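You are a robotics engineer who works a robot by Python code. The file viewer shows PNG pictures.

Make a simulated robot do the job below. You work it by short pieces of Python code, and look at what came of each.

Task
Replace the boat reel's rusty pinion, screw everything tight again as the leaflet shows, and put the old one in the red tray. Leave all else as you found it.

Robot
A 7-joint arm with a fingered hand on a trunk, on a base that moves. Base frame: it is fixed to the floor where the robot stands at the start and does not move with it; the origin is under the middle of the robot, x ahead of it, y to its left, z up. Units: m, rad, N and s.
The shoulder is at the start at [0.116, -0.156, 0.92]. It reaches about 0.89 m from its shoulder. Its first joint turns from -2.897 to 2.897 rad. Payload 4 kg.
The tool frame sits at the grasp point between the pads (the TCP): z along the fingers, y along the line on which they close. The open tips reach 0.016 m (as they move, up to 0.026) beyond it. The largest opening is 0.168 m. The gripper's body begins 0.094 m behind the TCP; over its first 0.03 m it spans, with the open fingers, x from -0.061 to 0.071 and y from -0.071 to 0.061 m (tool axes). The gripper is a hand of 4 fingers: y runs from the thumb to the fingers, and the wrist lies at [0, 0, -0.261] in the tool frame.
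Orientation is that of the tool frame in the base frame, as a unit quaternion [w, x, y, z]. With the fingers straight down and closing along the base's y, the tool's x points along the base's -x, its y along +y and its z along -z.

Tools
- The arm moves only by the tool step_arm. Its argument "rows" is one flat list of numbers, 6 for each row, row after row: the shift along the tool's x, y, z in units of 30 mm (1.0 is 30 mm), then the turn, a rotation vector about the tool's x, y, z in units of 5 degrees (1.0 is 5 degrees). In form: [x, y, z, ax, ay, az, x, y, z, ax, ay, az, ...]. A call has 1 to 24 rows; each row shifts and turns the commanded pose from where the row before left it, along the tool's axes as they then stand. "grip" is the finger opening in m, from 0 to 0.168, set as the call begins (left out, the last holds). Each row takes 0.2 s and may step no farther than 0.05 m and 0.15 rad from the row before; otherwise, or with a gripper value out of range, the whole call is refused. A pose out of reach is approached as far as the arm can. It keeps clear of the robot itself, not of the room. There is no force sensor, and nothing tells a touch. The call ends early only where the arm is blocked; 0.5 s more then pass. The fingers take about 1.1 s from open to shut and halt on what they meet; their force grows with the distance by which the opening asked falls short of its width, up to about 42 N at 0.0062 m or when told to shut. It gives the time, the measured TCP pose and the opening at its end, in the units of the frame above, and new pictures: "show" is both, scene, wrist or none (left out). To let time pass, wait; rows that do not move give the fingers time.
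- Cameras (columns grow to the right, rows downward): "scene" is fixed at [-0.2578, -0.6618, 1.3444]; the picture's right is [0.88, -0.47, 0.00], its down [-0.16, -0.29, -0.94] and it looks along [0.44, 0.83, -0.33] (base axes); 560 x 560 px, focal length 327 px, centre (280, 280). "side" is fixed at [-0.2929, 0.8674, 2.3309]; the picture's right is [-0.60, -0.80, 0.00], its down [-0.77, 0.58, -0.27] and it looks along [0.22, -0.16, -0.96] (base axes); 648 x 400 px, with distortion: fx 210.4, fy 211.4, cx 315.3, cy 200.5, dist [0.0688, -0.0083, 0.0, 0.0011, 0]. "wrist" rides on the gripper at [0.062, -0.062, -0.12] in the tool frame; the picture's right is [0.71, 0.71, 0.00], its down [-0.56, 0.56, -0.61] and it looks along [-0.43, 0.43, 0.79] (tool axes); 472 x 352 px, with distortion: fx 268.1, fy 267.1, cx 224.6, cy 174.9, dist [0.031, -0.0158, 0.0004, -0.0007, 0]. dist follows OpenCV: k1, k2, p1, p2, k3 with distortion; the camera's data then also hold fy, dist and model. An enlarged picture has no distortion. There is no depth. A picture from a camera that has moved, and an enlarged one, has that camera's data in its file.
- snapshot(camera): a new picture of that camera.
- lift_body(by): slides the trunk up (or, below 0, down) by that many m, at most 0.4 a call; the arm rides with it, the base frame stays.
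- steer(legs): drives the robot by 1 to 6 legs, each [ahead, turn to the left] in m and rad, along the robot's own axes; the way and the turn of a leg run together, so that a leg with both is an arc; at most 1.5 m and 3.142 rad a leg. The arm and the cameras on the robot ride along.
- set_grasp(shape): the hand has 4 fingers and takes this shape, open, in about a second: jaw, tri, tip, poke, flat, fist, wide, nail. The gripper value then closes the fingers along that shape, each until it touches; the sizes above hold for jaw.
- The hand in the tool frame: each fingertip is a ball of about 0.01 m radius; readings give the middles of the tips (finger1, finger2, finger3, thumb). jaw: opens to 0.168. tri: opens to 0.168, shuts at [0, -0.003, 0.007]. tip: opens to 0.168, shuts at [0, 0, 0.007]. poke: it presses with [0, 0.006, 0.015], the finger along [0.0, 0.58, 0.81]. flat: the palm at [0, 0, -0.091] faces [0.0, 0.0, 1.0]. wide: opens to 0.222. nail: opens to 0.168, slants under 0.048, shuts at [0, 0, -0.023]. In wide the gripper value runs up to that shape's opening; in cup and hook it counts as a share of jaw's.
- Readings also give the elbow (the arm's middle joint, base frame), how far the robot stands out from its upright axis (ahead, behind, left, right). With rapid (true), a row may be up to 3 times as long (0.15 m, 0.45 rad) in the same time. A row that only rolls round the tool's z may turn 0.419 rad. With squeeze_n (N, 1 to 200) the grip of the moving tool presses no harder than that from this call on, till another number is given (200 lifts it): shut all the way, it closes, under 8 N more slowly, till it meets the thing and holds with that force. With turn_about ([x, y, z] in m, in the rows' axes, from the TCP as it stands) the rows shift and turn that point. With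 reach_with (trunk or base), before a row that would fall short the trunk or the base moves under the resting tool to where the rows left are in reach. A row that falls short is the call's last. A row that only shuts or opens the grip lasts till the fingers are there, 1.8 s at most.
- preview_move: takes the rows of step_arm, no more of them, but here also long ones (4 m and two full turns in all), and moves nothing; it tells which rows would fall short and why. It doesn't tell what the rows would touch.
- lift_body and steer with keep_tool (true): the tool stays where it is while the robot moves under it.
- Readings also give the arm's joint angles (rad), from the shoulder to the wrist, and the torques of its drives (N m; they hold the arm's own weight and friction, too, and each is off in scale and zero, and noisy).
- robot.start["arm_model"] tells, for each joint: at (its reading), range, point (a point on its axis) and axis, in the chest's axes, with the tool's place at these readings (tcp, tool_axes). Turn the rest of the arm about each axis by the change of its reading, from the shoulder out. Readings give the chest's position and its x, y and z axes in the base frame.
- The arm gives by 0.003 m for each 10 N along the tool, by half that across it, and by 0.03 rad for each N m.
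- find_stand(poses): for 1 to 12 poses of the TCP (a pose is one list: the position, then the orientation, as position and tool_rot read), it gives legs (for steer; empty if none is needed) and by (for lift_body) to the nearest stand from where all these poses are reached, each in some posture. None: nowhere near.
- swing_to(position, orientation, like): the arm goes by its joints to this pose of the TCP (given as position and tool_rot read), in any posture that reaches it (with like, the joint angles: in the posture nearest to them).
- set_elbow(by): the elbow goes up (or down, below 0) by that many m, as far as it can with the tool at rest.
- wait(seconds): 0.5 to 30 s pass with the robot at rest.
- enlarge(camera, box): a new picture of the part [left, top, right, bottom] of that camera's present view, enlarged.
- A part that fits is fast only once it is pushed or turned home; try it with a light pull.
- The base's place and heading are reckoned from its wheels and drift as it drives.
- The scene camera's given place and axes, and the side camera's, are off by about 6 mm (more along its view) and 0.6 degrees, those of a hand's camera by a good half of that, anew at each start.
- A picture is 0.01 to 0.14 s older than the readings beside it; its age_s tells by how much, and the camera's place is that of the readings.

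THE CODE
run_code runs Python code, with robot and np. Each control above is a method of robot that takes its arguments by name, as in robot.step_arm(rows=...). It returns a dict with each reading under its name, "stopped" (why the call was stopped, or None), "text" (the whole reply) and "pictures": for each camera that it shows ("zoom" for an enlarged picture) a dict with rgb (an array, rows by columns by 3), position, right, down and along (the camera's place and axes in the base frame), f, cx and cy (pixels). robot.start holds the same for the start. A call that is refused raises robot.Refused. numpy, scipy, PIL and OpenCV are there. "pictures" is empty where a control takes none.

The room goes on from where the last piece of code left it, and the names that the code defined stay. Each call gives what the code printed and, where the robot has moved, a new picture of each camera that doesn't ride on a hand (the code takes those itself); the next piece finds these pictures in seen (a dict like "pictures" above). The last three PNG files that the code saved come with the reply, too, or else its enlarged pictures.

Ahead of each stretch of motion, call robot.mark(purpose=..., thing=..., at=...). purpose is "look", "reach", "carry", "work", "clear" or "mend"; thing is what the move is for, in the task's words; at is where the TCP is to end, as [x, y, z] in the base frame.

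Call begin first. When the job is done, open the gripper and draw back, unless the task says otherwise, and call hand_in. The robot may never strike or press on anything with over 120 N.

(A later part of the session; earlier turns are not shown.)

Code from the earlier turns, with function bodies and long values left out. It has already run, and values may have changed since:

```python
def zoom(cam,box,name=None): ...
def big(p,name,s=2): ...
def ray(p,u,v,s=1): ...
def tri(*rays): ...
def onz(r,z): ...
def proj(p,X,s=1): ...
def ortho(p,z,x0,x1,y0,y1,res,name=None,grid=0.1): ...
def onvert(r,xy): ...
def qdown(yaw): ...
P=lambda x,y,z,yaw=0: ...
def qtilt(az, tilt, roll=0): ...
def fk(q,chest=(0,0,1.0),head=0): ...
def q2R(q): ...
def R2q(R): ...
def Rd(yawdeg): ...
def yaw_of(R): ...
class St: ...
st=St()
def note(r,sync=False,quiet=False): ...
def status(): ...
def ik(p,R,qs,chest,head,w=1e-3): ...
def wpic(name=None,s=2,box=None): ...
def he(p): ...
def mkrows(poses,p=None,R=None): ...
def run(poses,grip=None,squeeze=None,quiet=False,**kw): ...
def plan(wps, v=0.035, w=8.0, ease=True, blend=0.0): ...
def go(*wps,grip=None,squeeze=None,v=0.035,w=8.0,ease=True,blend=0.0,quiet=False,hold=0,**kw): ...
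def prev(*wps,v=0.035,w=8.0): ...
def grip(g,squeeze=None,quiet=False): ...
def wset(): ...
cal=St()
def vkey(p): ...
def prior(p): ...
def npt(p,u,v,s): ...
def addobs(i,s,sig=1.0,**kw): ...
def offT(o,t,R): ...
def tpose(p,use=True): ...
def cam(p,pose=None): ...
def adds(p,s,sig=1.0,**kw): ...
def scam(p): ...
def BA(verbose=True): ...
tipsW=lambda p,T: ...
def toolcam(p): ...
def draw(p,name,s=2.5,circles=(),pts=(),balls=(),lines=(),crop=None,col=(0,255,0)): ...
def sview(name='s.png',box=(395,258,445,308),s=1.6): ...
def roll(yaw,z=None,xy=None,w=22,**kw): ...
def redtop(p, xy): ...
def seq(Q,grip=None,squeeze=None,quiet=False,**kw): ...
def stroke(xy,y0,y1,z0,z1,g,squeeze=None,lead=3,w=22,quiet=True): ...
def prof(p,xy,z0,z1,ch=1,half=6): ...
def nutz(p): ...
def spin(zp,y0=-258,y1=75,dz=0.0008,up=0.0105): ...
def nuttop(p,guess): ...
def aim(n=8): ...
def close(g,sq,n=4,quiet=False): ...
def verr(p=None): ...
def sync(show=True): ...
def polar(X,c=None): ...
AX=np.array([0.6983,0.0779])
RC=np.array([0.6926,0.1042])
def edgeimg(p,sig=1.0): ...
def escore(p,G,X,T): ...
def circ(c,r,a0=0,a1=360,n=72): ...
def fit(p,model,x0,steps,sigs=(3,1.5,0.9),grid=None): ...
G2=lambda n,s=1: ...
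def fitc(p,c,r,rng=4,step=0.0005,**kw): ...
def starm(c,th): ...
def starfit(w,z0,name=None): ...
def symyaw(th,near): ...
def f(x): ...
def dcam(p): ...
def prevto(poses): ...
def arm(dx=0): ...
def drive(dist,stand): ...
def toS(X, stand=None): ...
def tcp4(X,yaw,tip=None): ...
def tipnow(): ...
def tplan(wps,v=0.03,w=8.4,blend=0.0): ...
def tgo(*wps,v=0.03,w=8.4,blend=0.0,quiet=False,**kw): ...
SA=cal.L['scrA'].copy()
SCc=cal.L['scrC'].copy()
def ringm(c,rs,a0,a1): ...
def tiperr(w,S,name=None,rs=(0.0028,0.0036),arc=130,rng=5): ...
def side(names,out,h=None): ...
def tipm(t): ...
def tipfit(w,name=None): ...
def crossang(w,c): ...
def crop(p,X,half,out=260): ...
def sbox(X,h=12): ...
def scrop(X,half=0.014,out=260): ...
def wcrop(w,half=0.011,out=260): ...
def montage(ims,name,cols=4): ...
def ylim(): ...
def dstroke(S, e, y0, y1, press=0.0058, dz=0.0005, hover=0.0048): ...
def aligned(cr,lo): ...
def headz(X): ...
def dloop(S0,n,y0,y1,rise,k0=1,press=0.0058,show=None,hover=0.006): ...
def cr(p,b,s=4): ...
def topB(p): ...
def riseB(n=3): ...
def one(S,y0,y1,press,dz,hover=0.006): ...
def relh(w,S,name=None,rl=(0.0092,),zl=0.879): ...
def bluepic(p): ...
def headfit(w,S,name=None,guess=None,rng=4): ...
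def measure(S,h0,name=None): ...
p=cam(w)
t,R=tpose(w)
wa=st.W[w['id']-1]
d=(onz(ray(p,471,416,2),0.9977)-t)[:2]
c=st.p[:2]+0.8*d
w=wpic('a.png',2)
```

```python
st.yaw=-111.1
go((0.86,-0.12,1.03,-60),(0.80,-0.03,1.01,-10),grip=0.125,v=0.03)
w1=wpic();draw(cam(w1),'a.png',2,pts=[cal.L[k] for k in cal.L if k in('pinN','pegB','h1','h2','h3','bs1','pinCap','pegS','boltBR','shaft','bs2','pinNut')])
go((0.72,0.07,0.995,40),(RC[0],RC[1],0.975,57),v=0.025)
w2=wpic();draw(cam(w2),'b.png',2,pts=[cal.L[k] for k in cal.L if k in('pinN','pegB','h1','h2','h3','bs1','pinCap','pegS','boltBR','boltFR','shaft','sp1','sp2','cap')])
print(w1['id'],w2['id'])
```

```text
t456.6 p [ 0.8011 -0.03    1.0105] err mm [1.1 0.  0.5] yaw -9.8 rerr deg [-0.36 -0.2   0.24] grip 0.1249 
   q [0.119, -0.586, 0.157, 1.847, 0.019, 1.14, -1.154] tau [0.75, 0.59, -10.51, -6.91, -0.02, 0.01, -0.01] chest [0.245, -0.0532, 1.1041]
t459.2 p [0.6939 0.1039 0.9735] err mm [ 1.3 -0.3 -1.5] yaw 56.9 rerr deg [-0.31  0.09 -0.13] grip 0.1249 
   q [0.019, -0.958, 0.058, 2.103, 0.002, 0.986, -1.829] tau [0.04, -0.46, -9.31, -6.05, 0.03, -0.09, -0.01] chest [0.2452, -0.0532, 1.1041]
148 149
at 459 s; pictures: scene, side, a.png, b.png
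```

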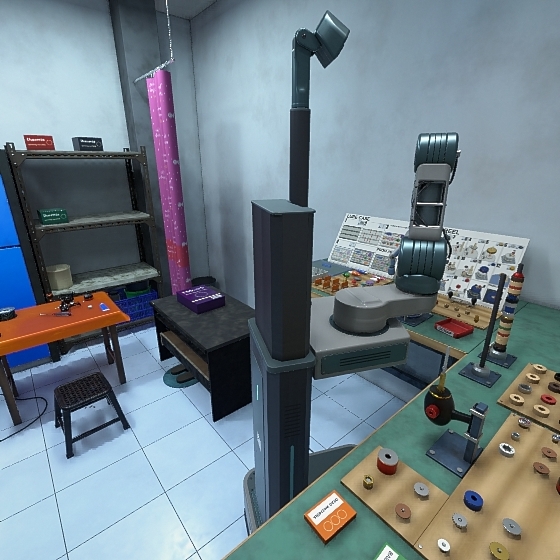

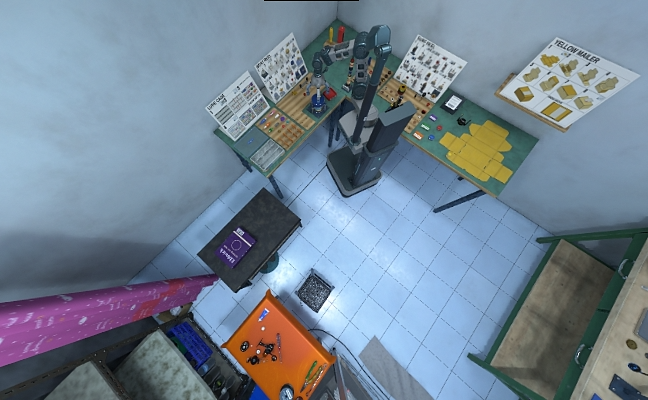

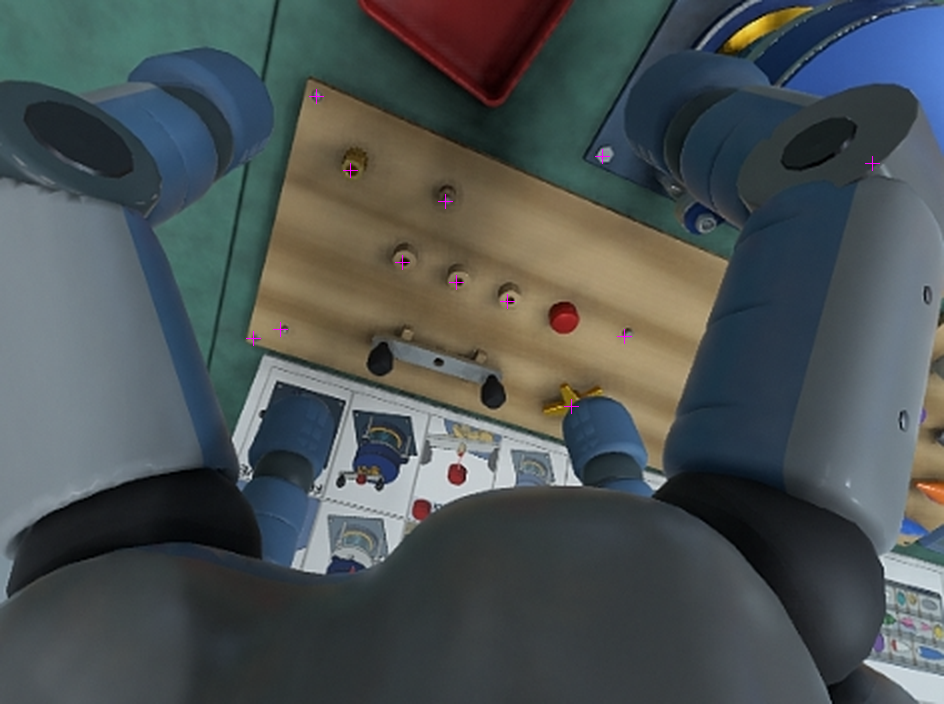

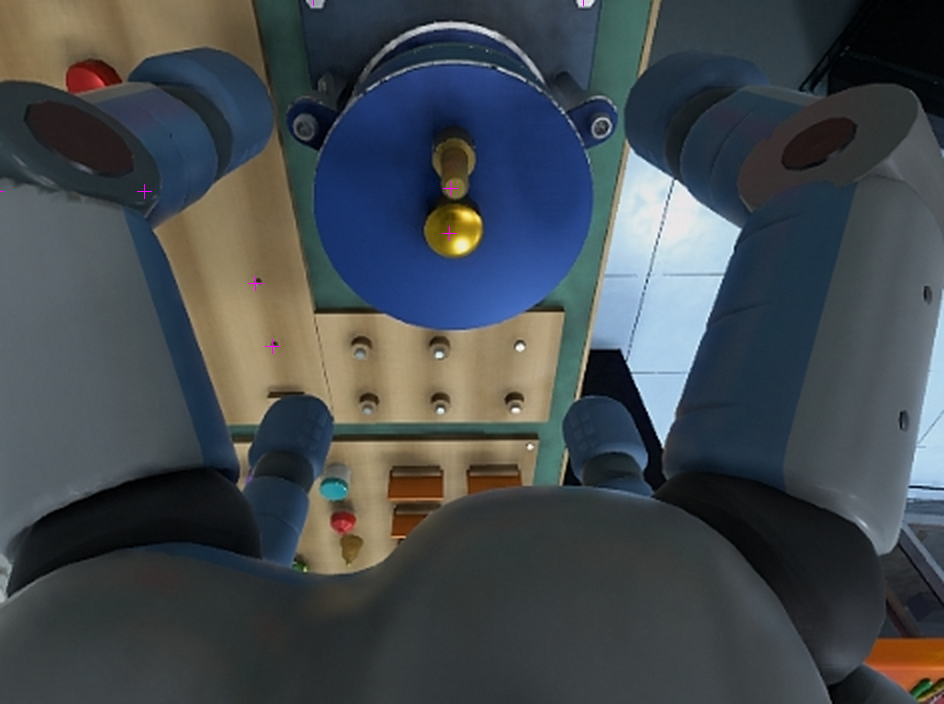

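```python
w3=wpic('a.png',2,box=[135,0,325,142])
w4=wpic('b.png',2,box=[100,120,290,262])
print(w3['id'],w4['id'])
p=cam(w2);print(onz(ray(p,268,394,2),0.815),onz(ray(p,305,393,2),0.815))
# earlier pictures that saw the parking spot
X=np.array([0.863,0.272,0.809]);c=[]
for w in st.W:
    try:
        p=cam(w);u=proj(p,X);h,ww=w['rgb'].shape[:2]
        if 30<u[0]<ww-30 and 30<u[1]<h-30 and (X-p['position'])@p['along']>0: c.append((w['id'],u.round(),w['box'],w['tp'].round(3)))
    except Exception as ex: pass
for a in c: print(a)
```

```text
150 151
[0.7832 0.3039 0.815 ] [0.7573 0.2976 0.815 ]
(0, array([326., 154.]), None, array([0.671, 0.08 , 1.1  ]))
(4, array([326., 154.]), None, array([0.671, 0.08 , 1.1  ]))
(5, array([412., 308.]), [120, 0, 356, 176], array([0.671, 0.08 , 1.1  ]))
(6, array([411., 109.]), [120, 100, 356, 276], array([0.671, 0.08 , 1.1  ]))
(33, array([405., 134.]), None, array([0.868, 0.116, 0.883]))
(148, array([351., 201.]), None, array([ 0.801, -0.03 ,  1.01 ]))
(149, array([ 74., 168.]), None, array([0.694, 0.104, 0.974]))
at 459 s; pictures: a.png, b.png
```

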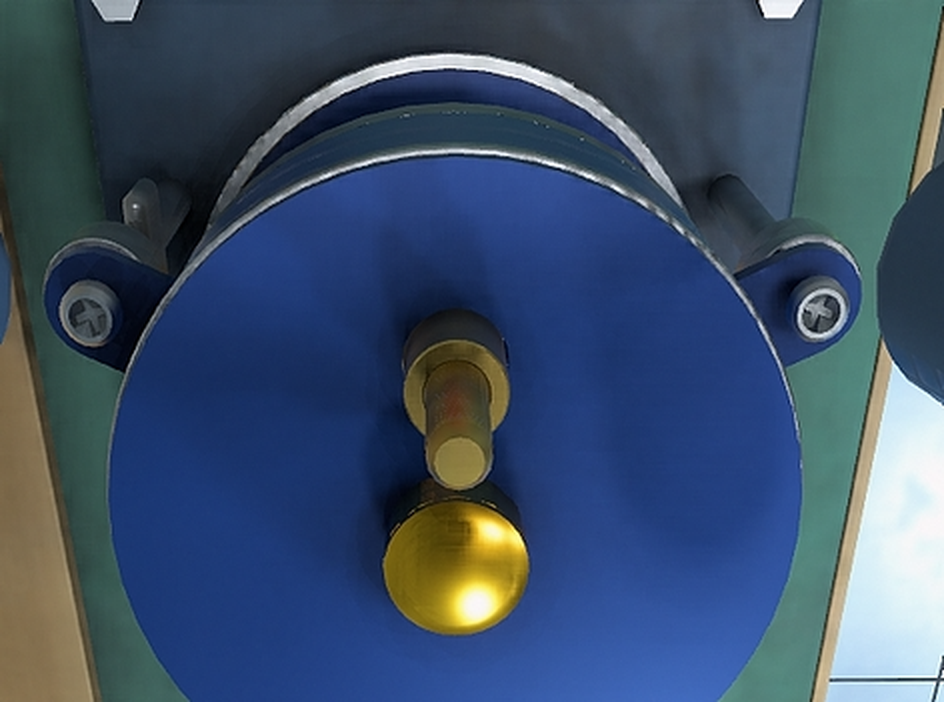

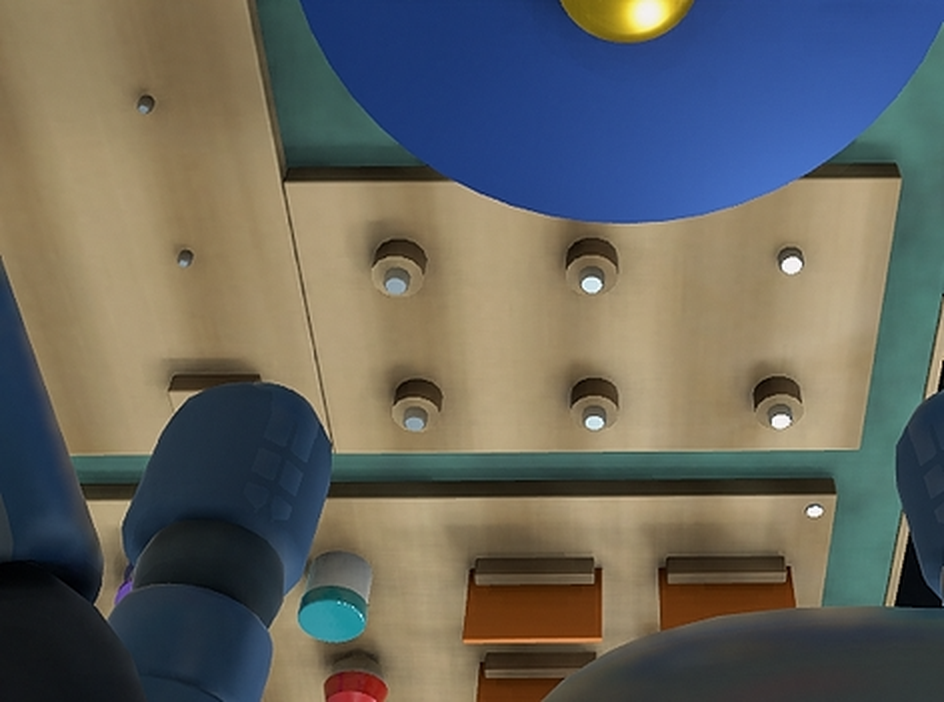

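```python
addobs(150,2,shaft=(459,461))
addobs(151,2,sp1=(144,107),sp2=(184,261))
addobs(148,2,sig=1.3,boltBR=(604,156),bs1=(318,97),pinN=(352,170),h3=(404,262),h2=(458,281),h1=(510,298))
BA(['shaft','sp1','sp2','pinN'])
CP=np.array([0.863,0.272,0.809])
draw(cam(st.W[6]),'a.png',2,circles=[(CP,0.05),(CP,0.07)])
draw(cam(st.W[0]),'b.png',2,circles=[(CP,0.05),(CP,0.07)])
p=cam(w3)
x,s=fit(p,lambda y:ringm([y[0],y[1],0.912],(y[2],),-200,40),np.r_[RC[:2],0.049],[0.0005,0.0005,0.0003]);print(x,s)
draw(p,'c.png',2,circles=[(np.r_[x[:2],0.912],x[2]),(np.r_[AX[:2],0.912],0.008),(np.r_[AX[:2],0.927],0.007),(np.r_[AX[:2],0.948],0.0031)],pts=[SA+[0,0,0.003],SCc+[0,0,0.003]])
```

```text
rms 0.47 he t [ 0.0607 -0.0609 -0.1277] sd [0.37 0.37 0.97] rot deg [-0.12  0.21 -0.1 ] scene [ 0.0099  0.005   0.004  -0.0079 -0.0034  0.0023] off {1: array([0., 0., 0.]), 2: array([-0.0037, -0.0003,  0.0031]), 3: array([ 0.0006, -0.0004, -0.0028]), 4: array([0., 0., 0.]), 5: array([ 0.0011,  0.0001, -0.0028])}
  pinN [ 0.8511 -0.064   0.834 ] [0.72 0.61 1.18]
  sp1 [0.7921 0.2133 0.812 ] [0.5  1.05 1.99]
  sp2 [0.782  0.2615 0.8113] [0.57 1.23 1.86]
  shaft [0.6981 0.078  0.9481] [0.26 0.25 0.91]
[0.693  0.1023 0.052 ] 1.330815148016294
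at 459 s; pictures: a.png, b.png, c.png
```

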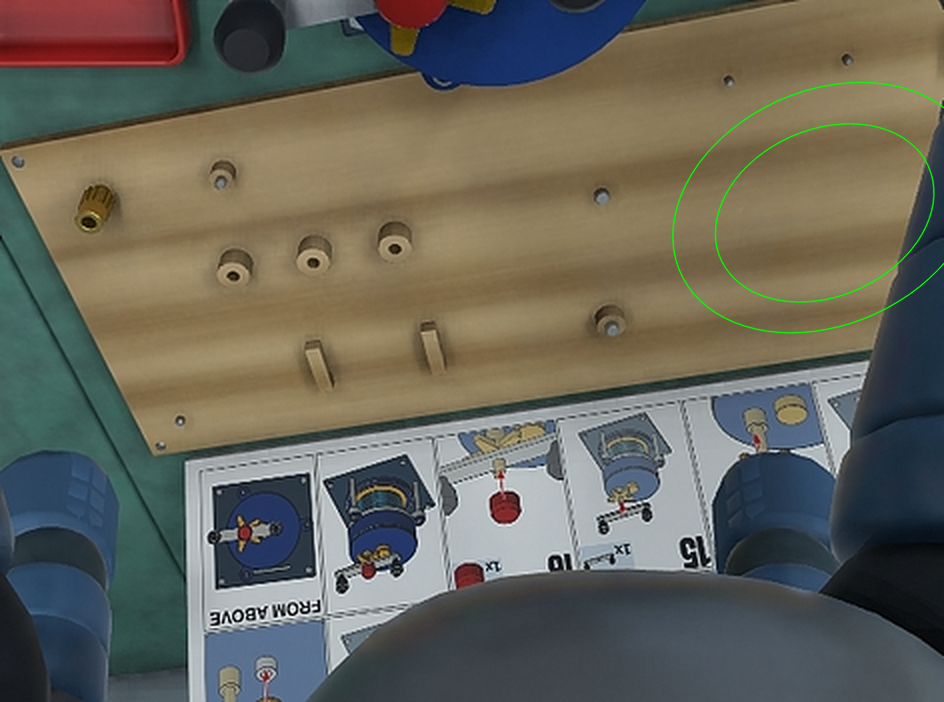

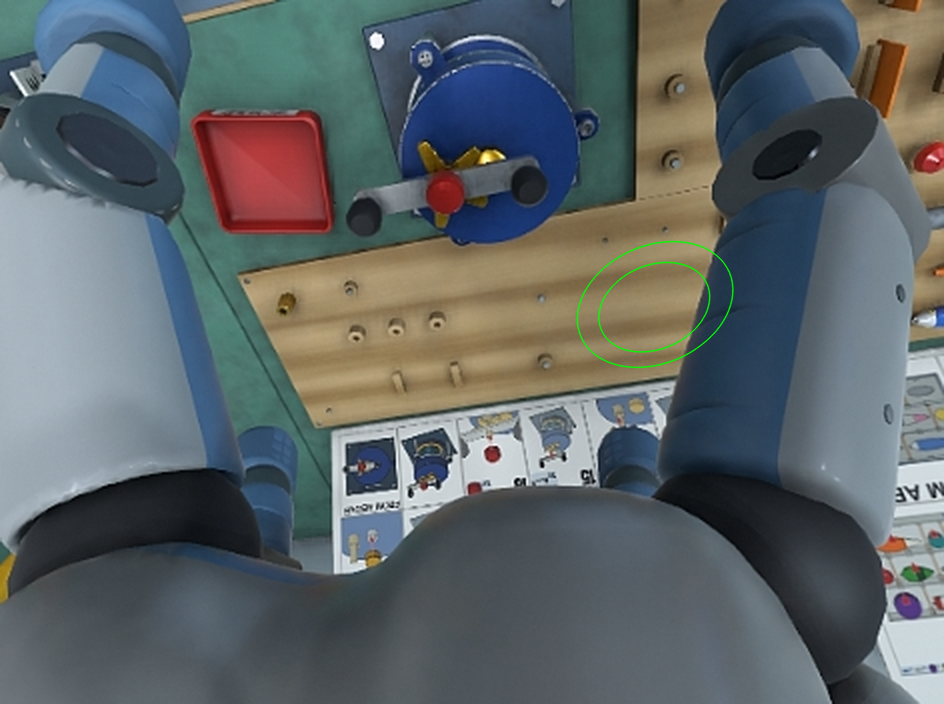

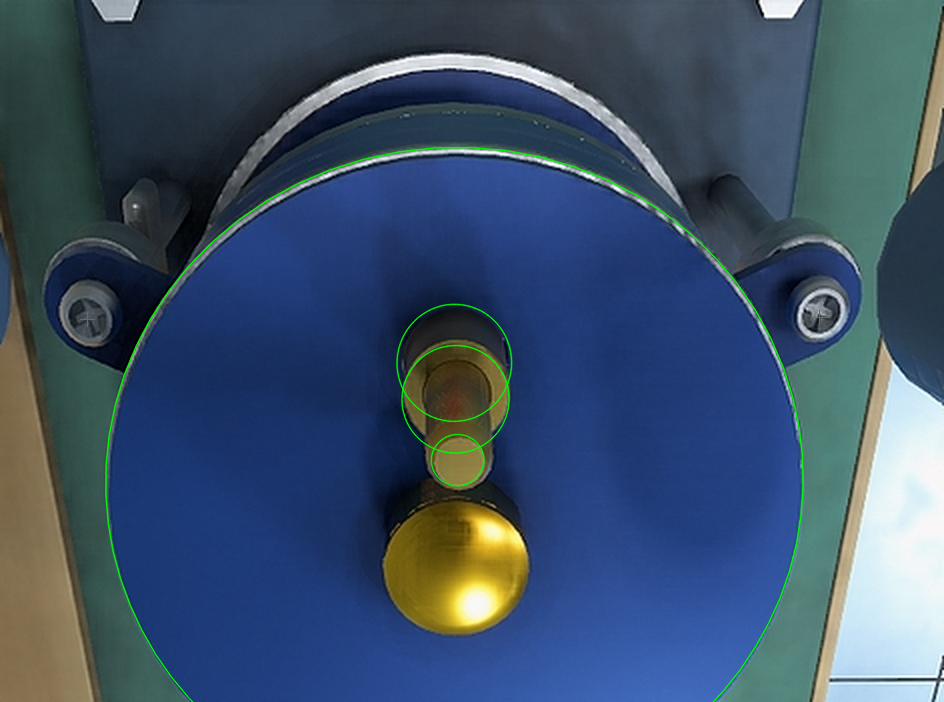

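```python
c=toS(RC)[:2];print(c)
go((c[0],c[1],0.925,57),(c[0],c[1],0.908,57),v=0.015)
CB=[125,0,325,150]
wa=wpic('a.png',2)
close(0.09,12,2)
wb=wpic('b.png',2);print(st.r['text'])
```

```text
[0.6913 0.104 ]
t460.8 p [0.6937 0.1041 0.9069] err mm [ 2.4  0.1 -1.1] yaw 56.9 rerr deg [-0.31  0.09 -0.13] grip 0.1249 
   q [0.023, -0.963, 0.204, 2.194, 0.002, 0.747, -1.829] tau [0.96, -0.26, -10.85, -5.43, 0.11, -0.07, 0.06] chest [0.2452, -0.0531, 1.1041]
t462.1 p [0.6939 0.1041 0.9073] err mm [ 2.6  0.1 -0.7] yaw 56.9 rerr deg [-0.26 -0.01 -0.13] grip 0.0928 
   q [0.023, -0.963, 0.204, 2.194, 0.002, 0.747, -1.829] tau [0.94, -0.01, -10.22, -5.17, -0.15, 0.2, 0.02] chest [0.2452, -0.0531, 1.1041]
   tips [[0.0584, 0.0, 0.0071], [0.0001, 0.0578, 0.0064], [-0.0555, -0.0008, 0.0063], [0.0003, -0.0544, 0.0069]]
clock: 462.1
position: [0.6939, 0.1041, 0.9073]
tool_rot: [-0.001, -0.476, 0.879, -0.002]
grip_width: 0.0928
shape: jaw
fingertips: [[0.0584, 0.0, 0.0071], [0.0001, 0.0578, 0.0064], [-0.0555, -0.0008, 0.0063], [0.0003, -0.0544, 0.0069]]
joint angles: [0.023, -0.963, 0.204, 2.194, 0.002, 0.747, -1.829]
joint torques: [0.94, -0.01, -10.22, -5.17, -0.15, 0.2, 0.02]
elbow: [0.5311, -0.044, 1.3531]
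joints allow a turn about the tool's z of: [5.236, -1.222]
trunk travel left (down, up): [-0.589, 0.001]
robot x, y, heading: [0.2435, -0.0514, -0.202]
stands out: [0.497, 0.261, 0.334, 0.267]
chest position: [0.2452, -0.0531, 1.1041]
chest axes: [[0.9791, -0.2031, -0.0001], [0.2031, 0.9791, -0.0002], [0.0002, 0.0001, 1.0]]
at 462 s; pictures: scene, side, a.png, b.png
```

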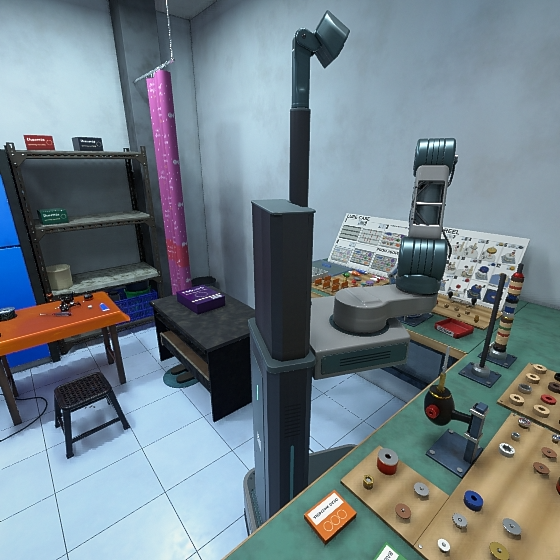

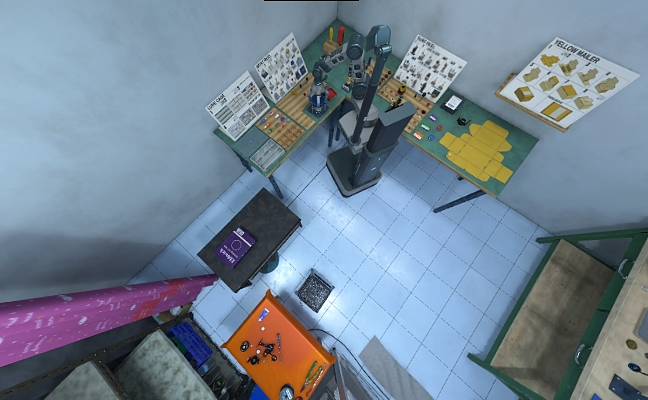

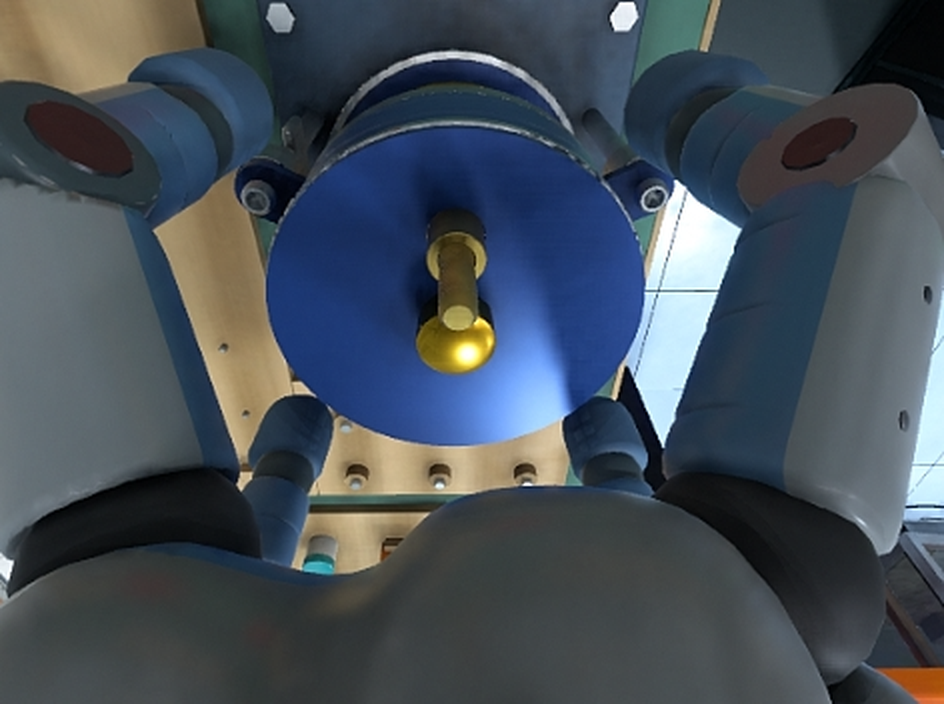

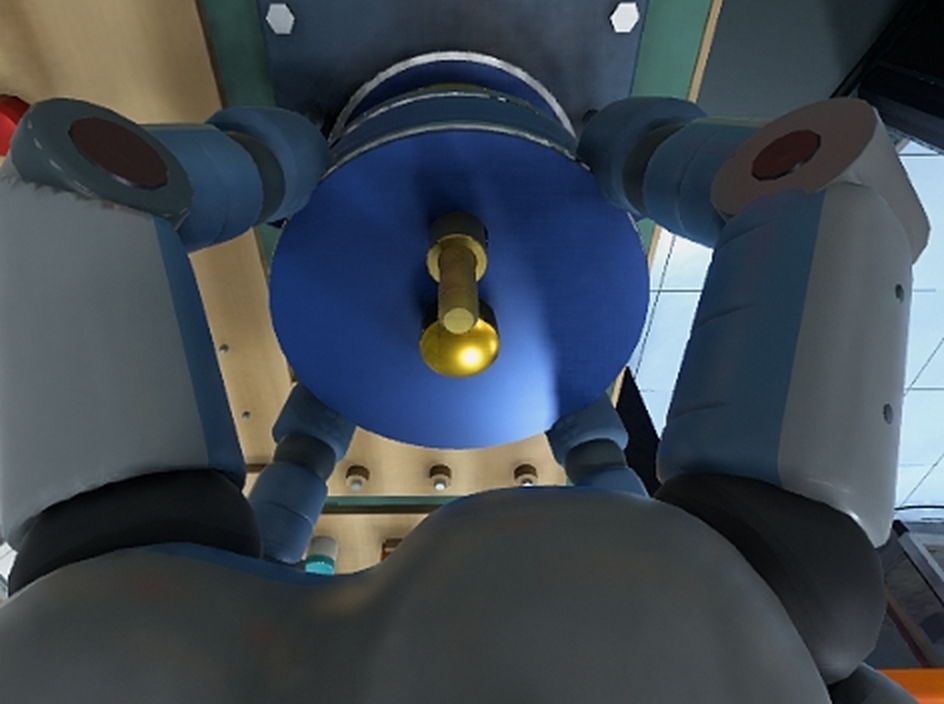

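```python
robot.mark(purpose='carry',thing='side cover (off, to the board)',at=[0.863,0.272,0.84])
wb2=wpic(box=[125,0,325,150])
sync();p=st.p.copy();cov_grip=dict(cmd=p.copy(),meas=np.array(st.r['position']))
go((p[0],p[1],p[2]+0.008,57),v=0.003)
wc=wpic('a.png',2);wc2=wpic('b.png',2,box=[125,0,325,150])
```

```text
aim - record mm [ 0.6  0.2 -0.3]
t463.2 p [0.6928 0.1037 0.9142] err mm [ 0.9 -0.6 -1.5] yaw 57.1 rerr deg [-0.05  0.1   0.13] grip 0.0928 
   q [0.024, -0.965, 0.182, 2.19, 0.002, 0.77, -1.829] tau [0.51, -0.24, -9.85, -5.18, -0.45, 0.75, 0.08] chest [0.2455, -0.0531, 1.1041]
at 463 s; pictures: scene, side, a.png, b.png
```

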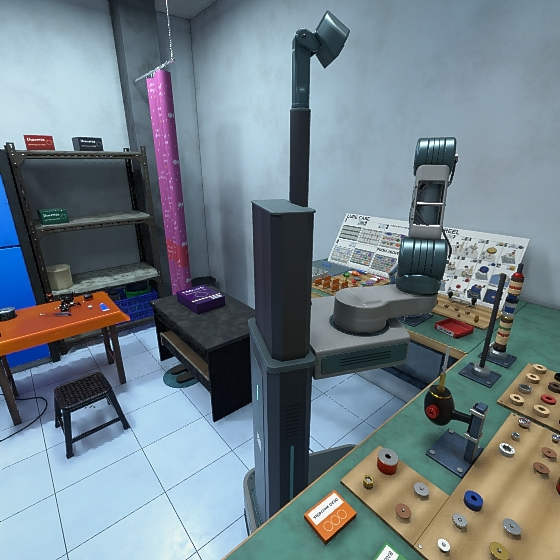

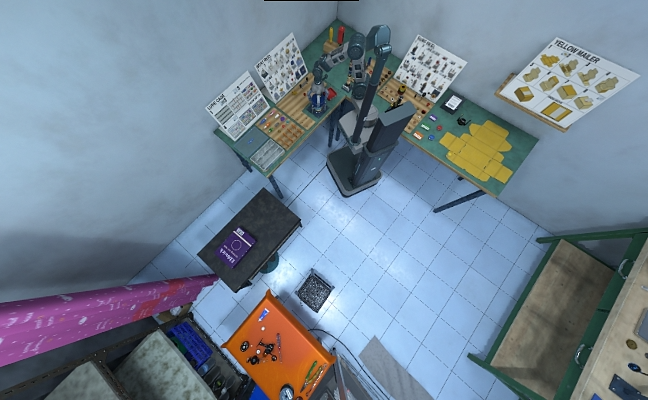

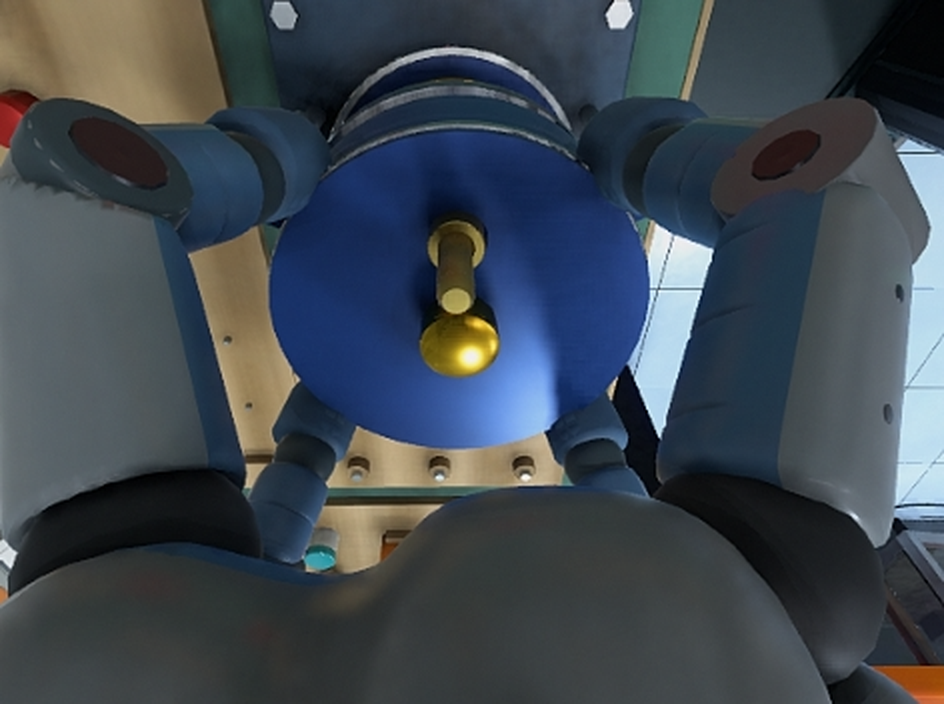

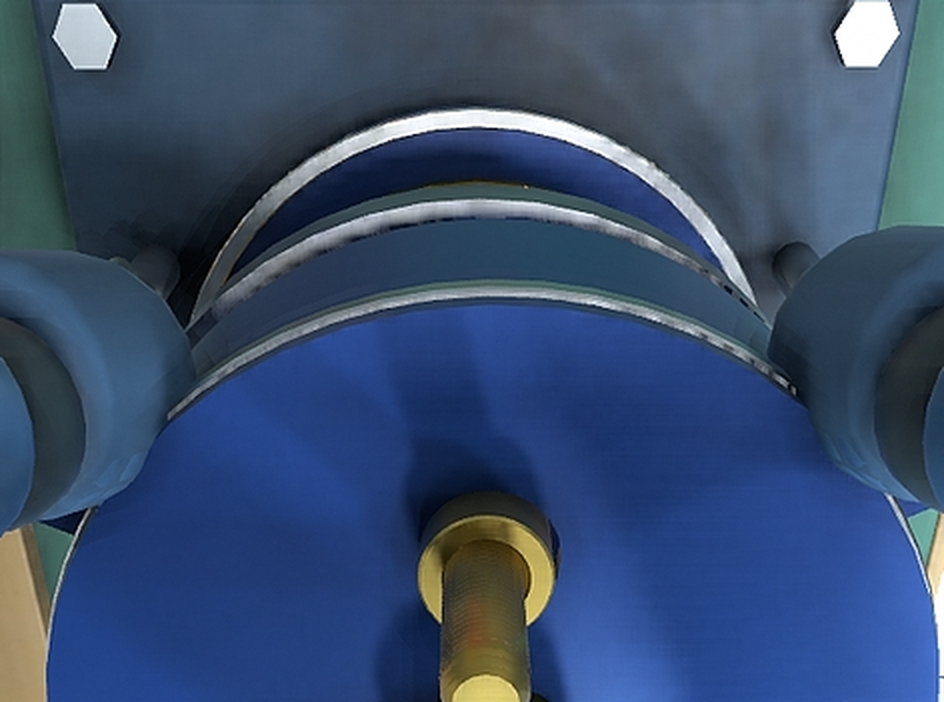

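```python
p=st.p.copy()
go((p[0]+0.0012,p[1]+0.0003,p[2]+0.003,57),(p[0]+0.0012,p[1]+0.0003,p[2]+0.017,57),v=0.004)
w=wpic(box=[150,60,300,172])
draw(cam(w),'a.png',2,circles=[(np.r_[AX[:2],0.927],0.007),(np.r_[AX[:2],0.948],0.0031)])
zs=zoom('side',(300,85,340,120),'b.png')
```

```text
t464.9 p [0.6925 0.1039 0.9302] err mm [-0.6 -0.7 -2.5] yaw 56.8 rerr deg [-0.36 -0.06 -0.18] grip 0.0927 
   q [0.021, -0.963, 0.143, 2.169, 0.003, 0.831, -1.827] tau [0.46, 0.24, -10.34, -6.04, 0.05, 0.06, 0.04] chest [0.2451, -0.0531, 1.1041]
at 465 s; pictures: scene, side, a.png, b.png
```

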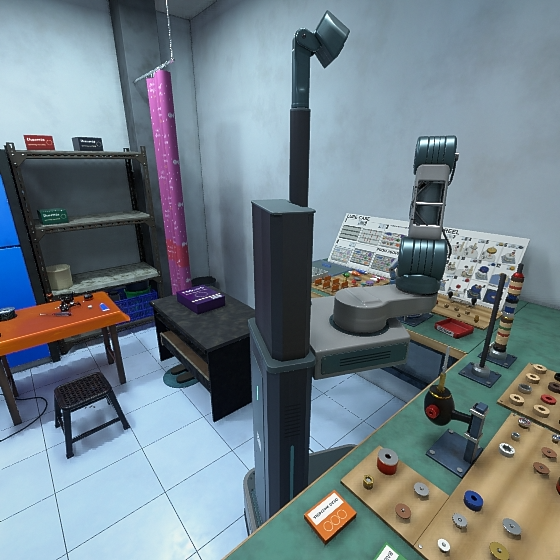

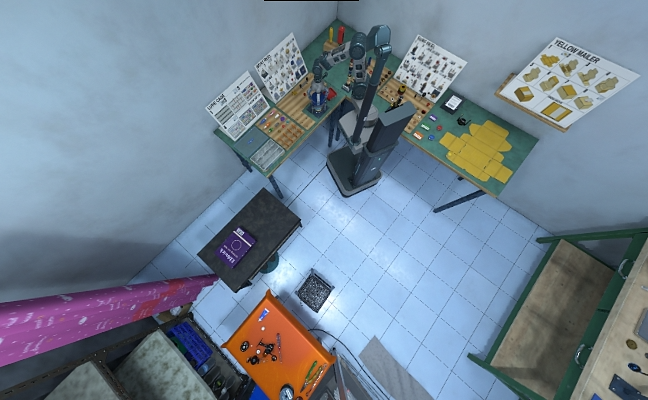

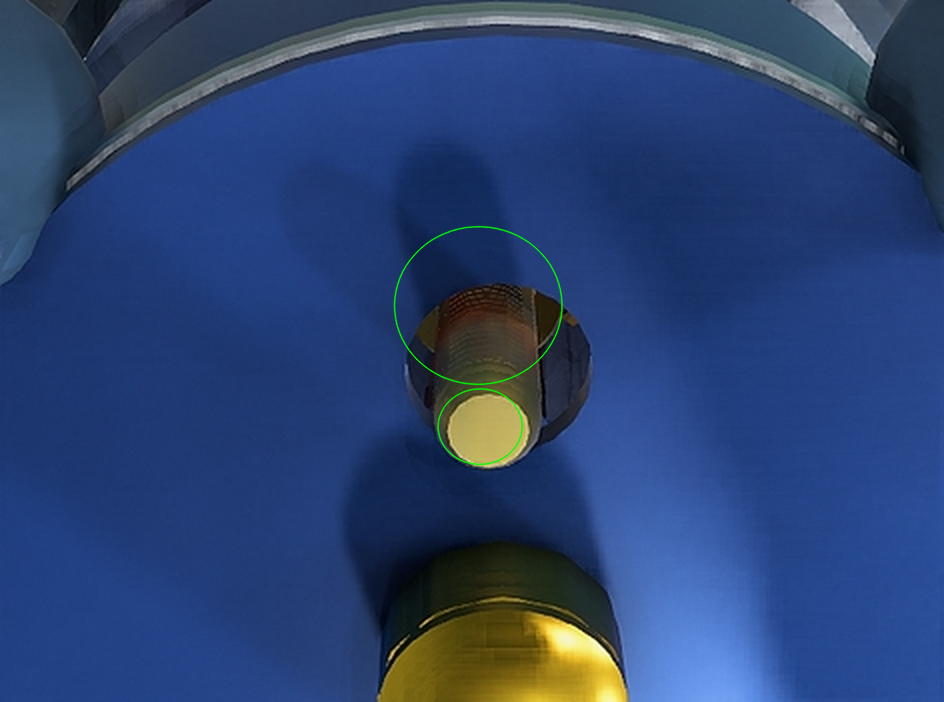

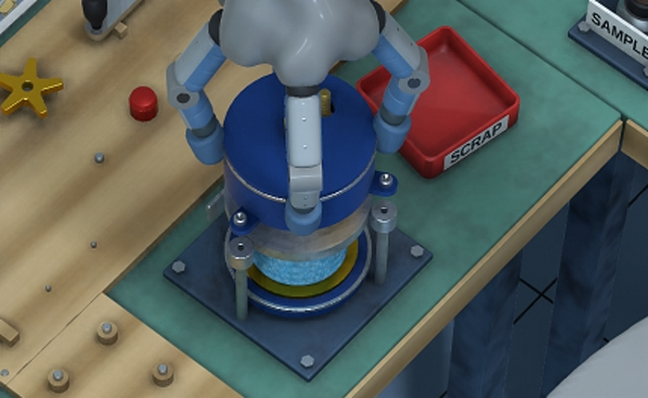

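```python
p=st.p.copy();c=toS(CP)[:2]
go((p[0]+0.0003,p[1],0.95,57),(p[0]+0.0005,p[1],0.992,57),(p[0]+0.03,p[1]+0.03,1.0,57),(c[0]-0.03,c[1]-0.03,0.96,57),(c[0],c[1],0.90,57),(c[0],c[1],0.853,57),v=0.022)
w=wpic('a.png',2)
zs=zoom('side',(285,80,335,125),'b.png')
sview('c.png',(385,258,445,318))
```

```text
t469.4 p [0.8633 0.2723 0.852 ] err mm [ 2.1 -0.  -1. ] yaw 56.8 rerr deg [-0.36 -0.06 -0.18] grip 0.0927 
   q [-0.37, -0.501, 0.97, 1.121, 0.003, 1.054, -1.901] tau [0.53, 0.1, -19.17, -6.73, 0.02, 0.02, 0.04] chest [0.2452, -0.053, 1.1041]
at 469 s; pictures: scene, side, a.png, b.png, c.png
```

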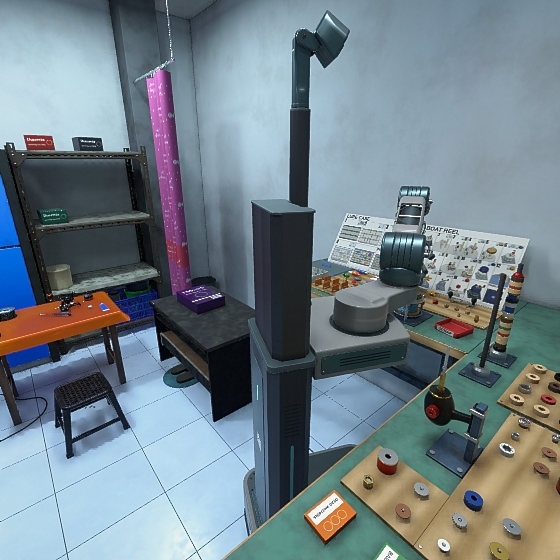

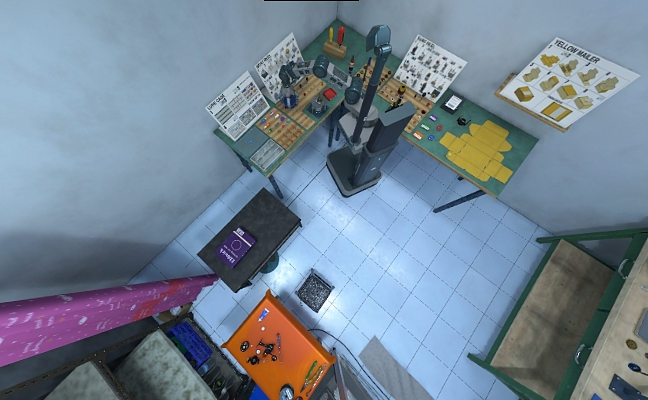

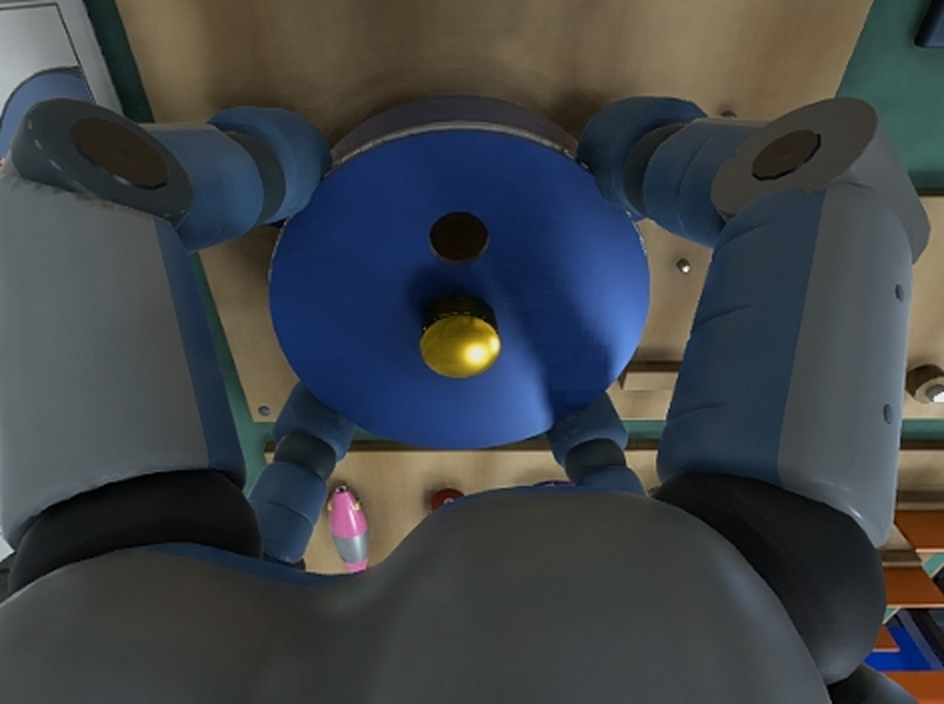

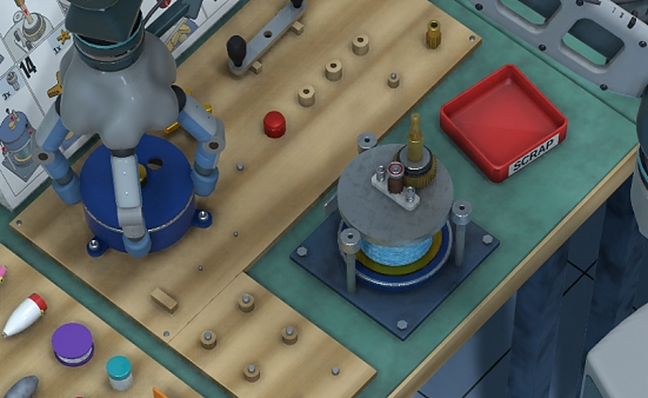

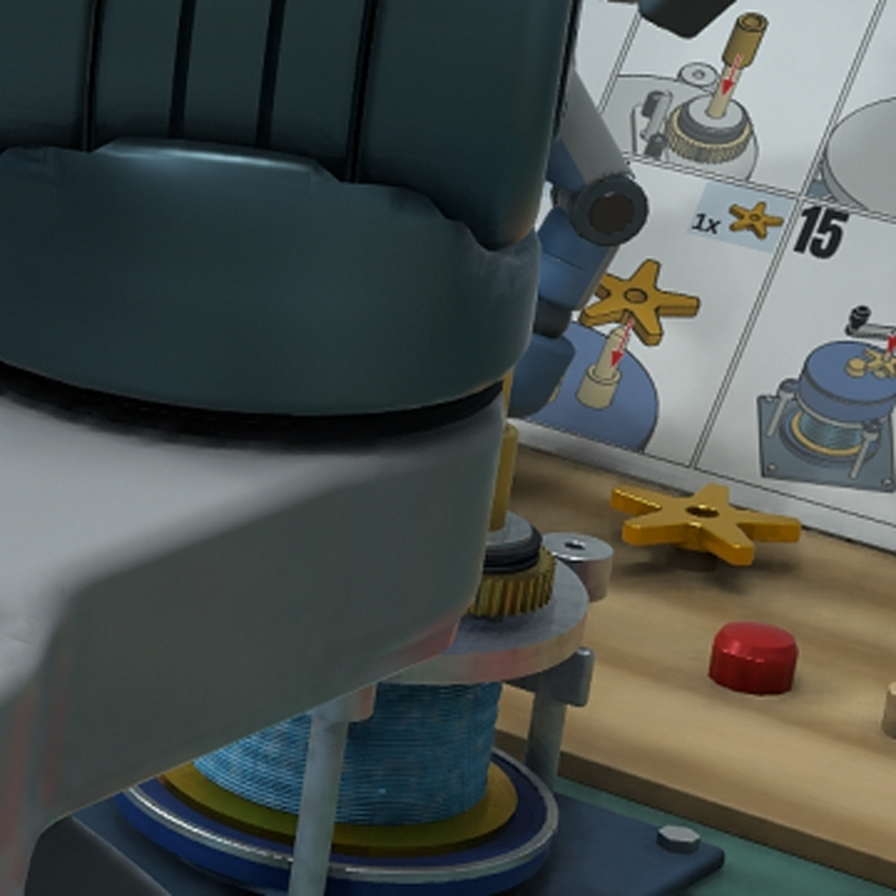

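```python
p=st.p.copy()
go((p[0],p[1],0.844,57),v=0.005,quiet=True)
go((p[0],p[1],0.8365,57),v=0.002)
zoom('side',(278,85,303,110),'a.png');w=wpic('b.png',2)
```

```text
t471.9 p [0.8607 0.273  0.8367] err mm [-0.5  0.7  0.2] yaw 56.8 rerr deg [-0.26 -0.01 -0.18] grip 0.0927 
   q [-0.37, -0.501, 0.998, 1.124, 0.002, 1.025, -1.901] tau [-0.23, 0.02, -16.94, -6.02, -0.06, -0.05, 0.04] chest [0.245, -0.0532, 1.1042]
at 472 s; pictures: scene, side, a.png, b.png
```

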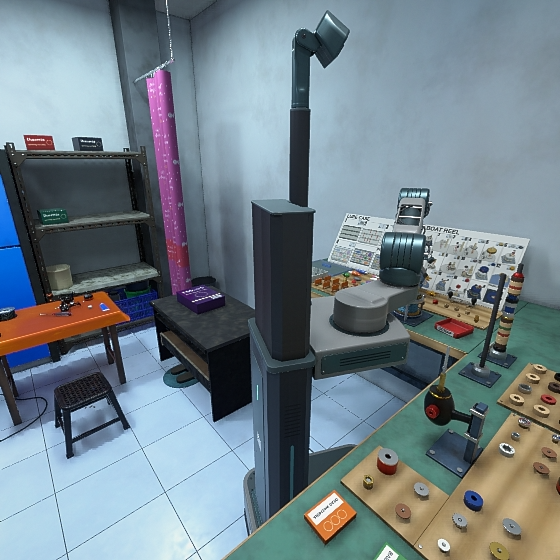

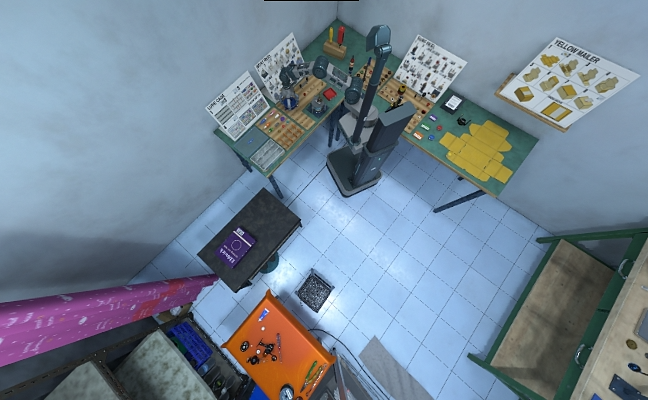

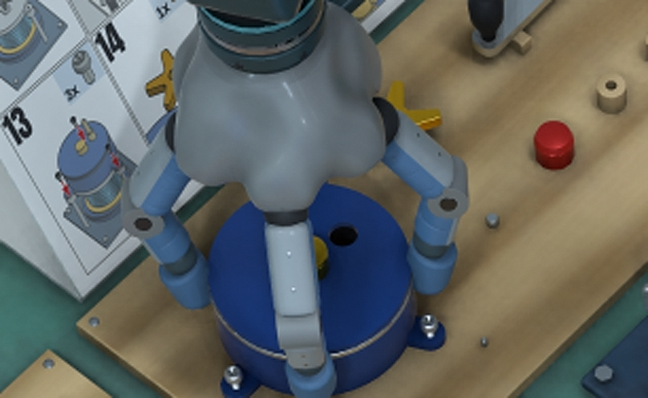

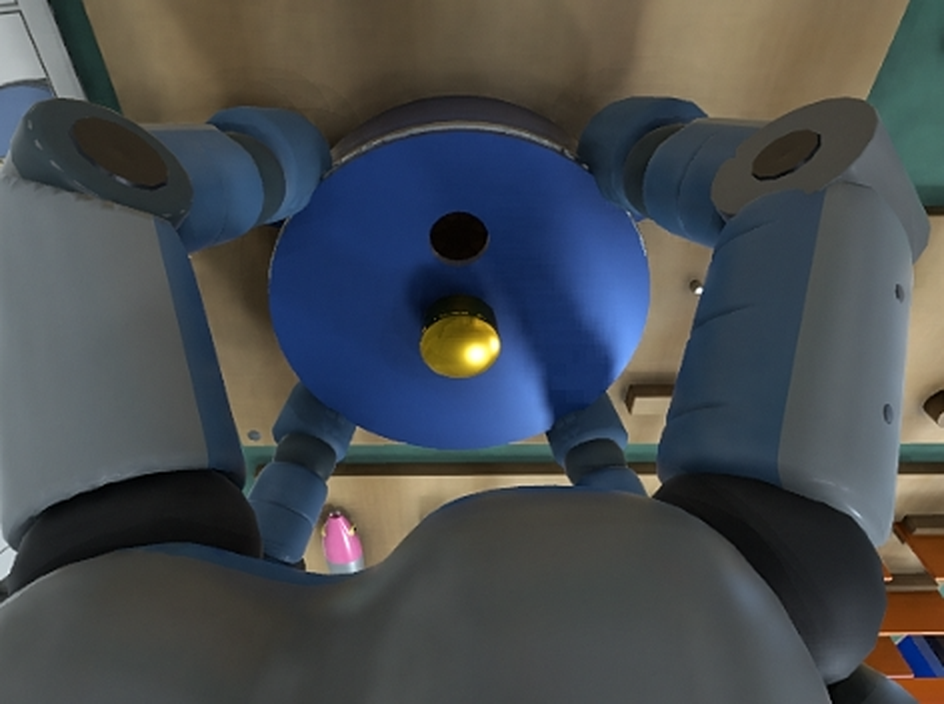

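```python
robot.mark(purpose='clear',thing='side cover',at=[0.861,0.272,0.89])
sync();cov_park=dict(cmd=st.p.copy(),meas=np.array(st.r['position']))
seq([np.r_[st.p,st.yaw]]*2,grip=0.122)
wpk=wpic('a.png',2)
p=st.p.copy();go((p[0],p[1],0.885,57),v=0.02)
wpk2=wpic('b.png',2,box=[115,15,335,180])
zr=zoom('side',(308,90,330,112),'c.png')
```

```text
aim - record mm [ 0.2 -0.6 -1.4]
t473.3 p [0.8623 0.2727 0.8351] err mm [ 0.8  1.  -0. ] yaw 56.8 rerr deg [-0.36 -0.06 -0.18] grip 0.1215 
   q [-0.368, -0.503, 0.998, 1.126, 0.003, 1.021, -1.901] tau [0.53, 0.17, -18.56, -6.6, 0.06, -0.03, -0.01] chest [0.2451, -0.0531, 1.1041]
t474.6 p [0.8621 0.2703 0.8868] err mm [ 0.6 -1.4  1.8] yaw 56.8 rerr deg [-0.2  -0.11 -0.18] grip 0.1215 
   q [-0.372, -0.499, 0.901, 1.121, 0.005, 1.122, -1.902] tau [0.14, 0.48, -17.84, -7.01, -0.09, 0.09, 0.02] chest [0.2451, -0.0532, 1.1041]
at 475 s; pictures: scene, side, a.png, b.png, c.png
```

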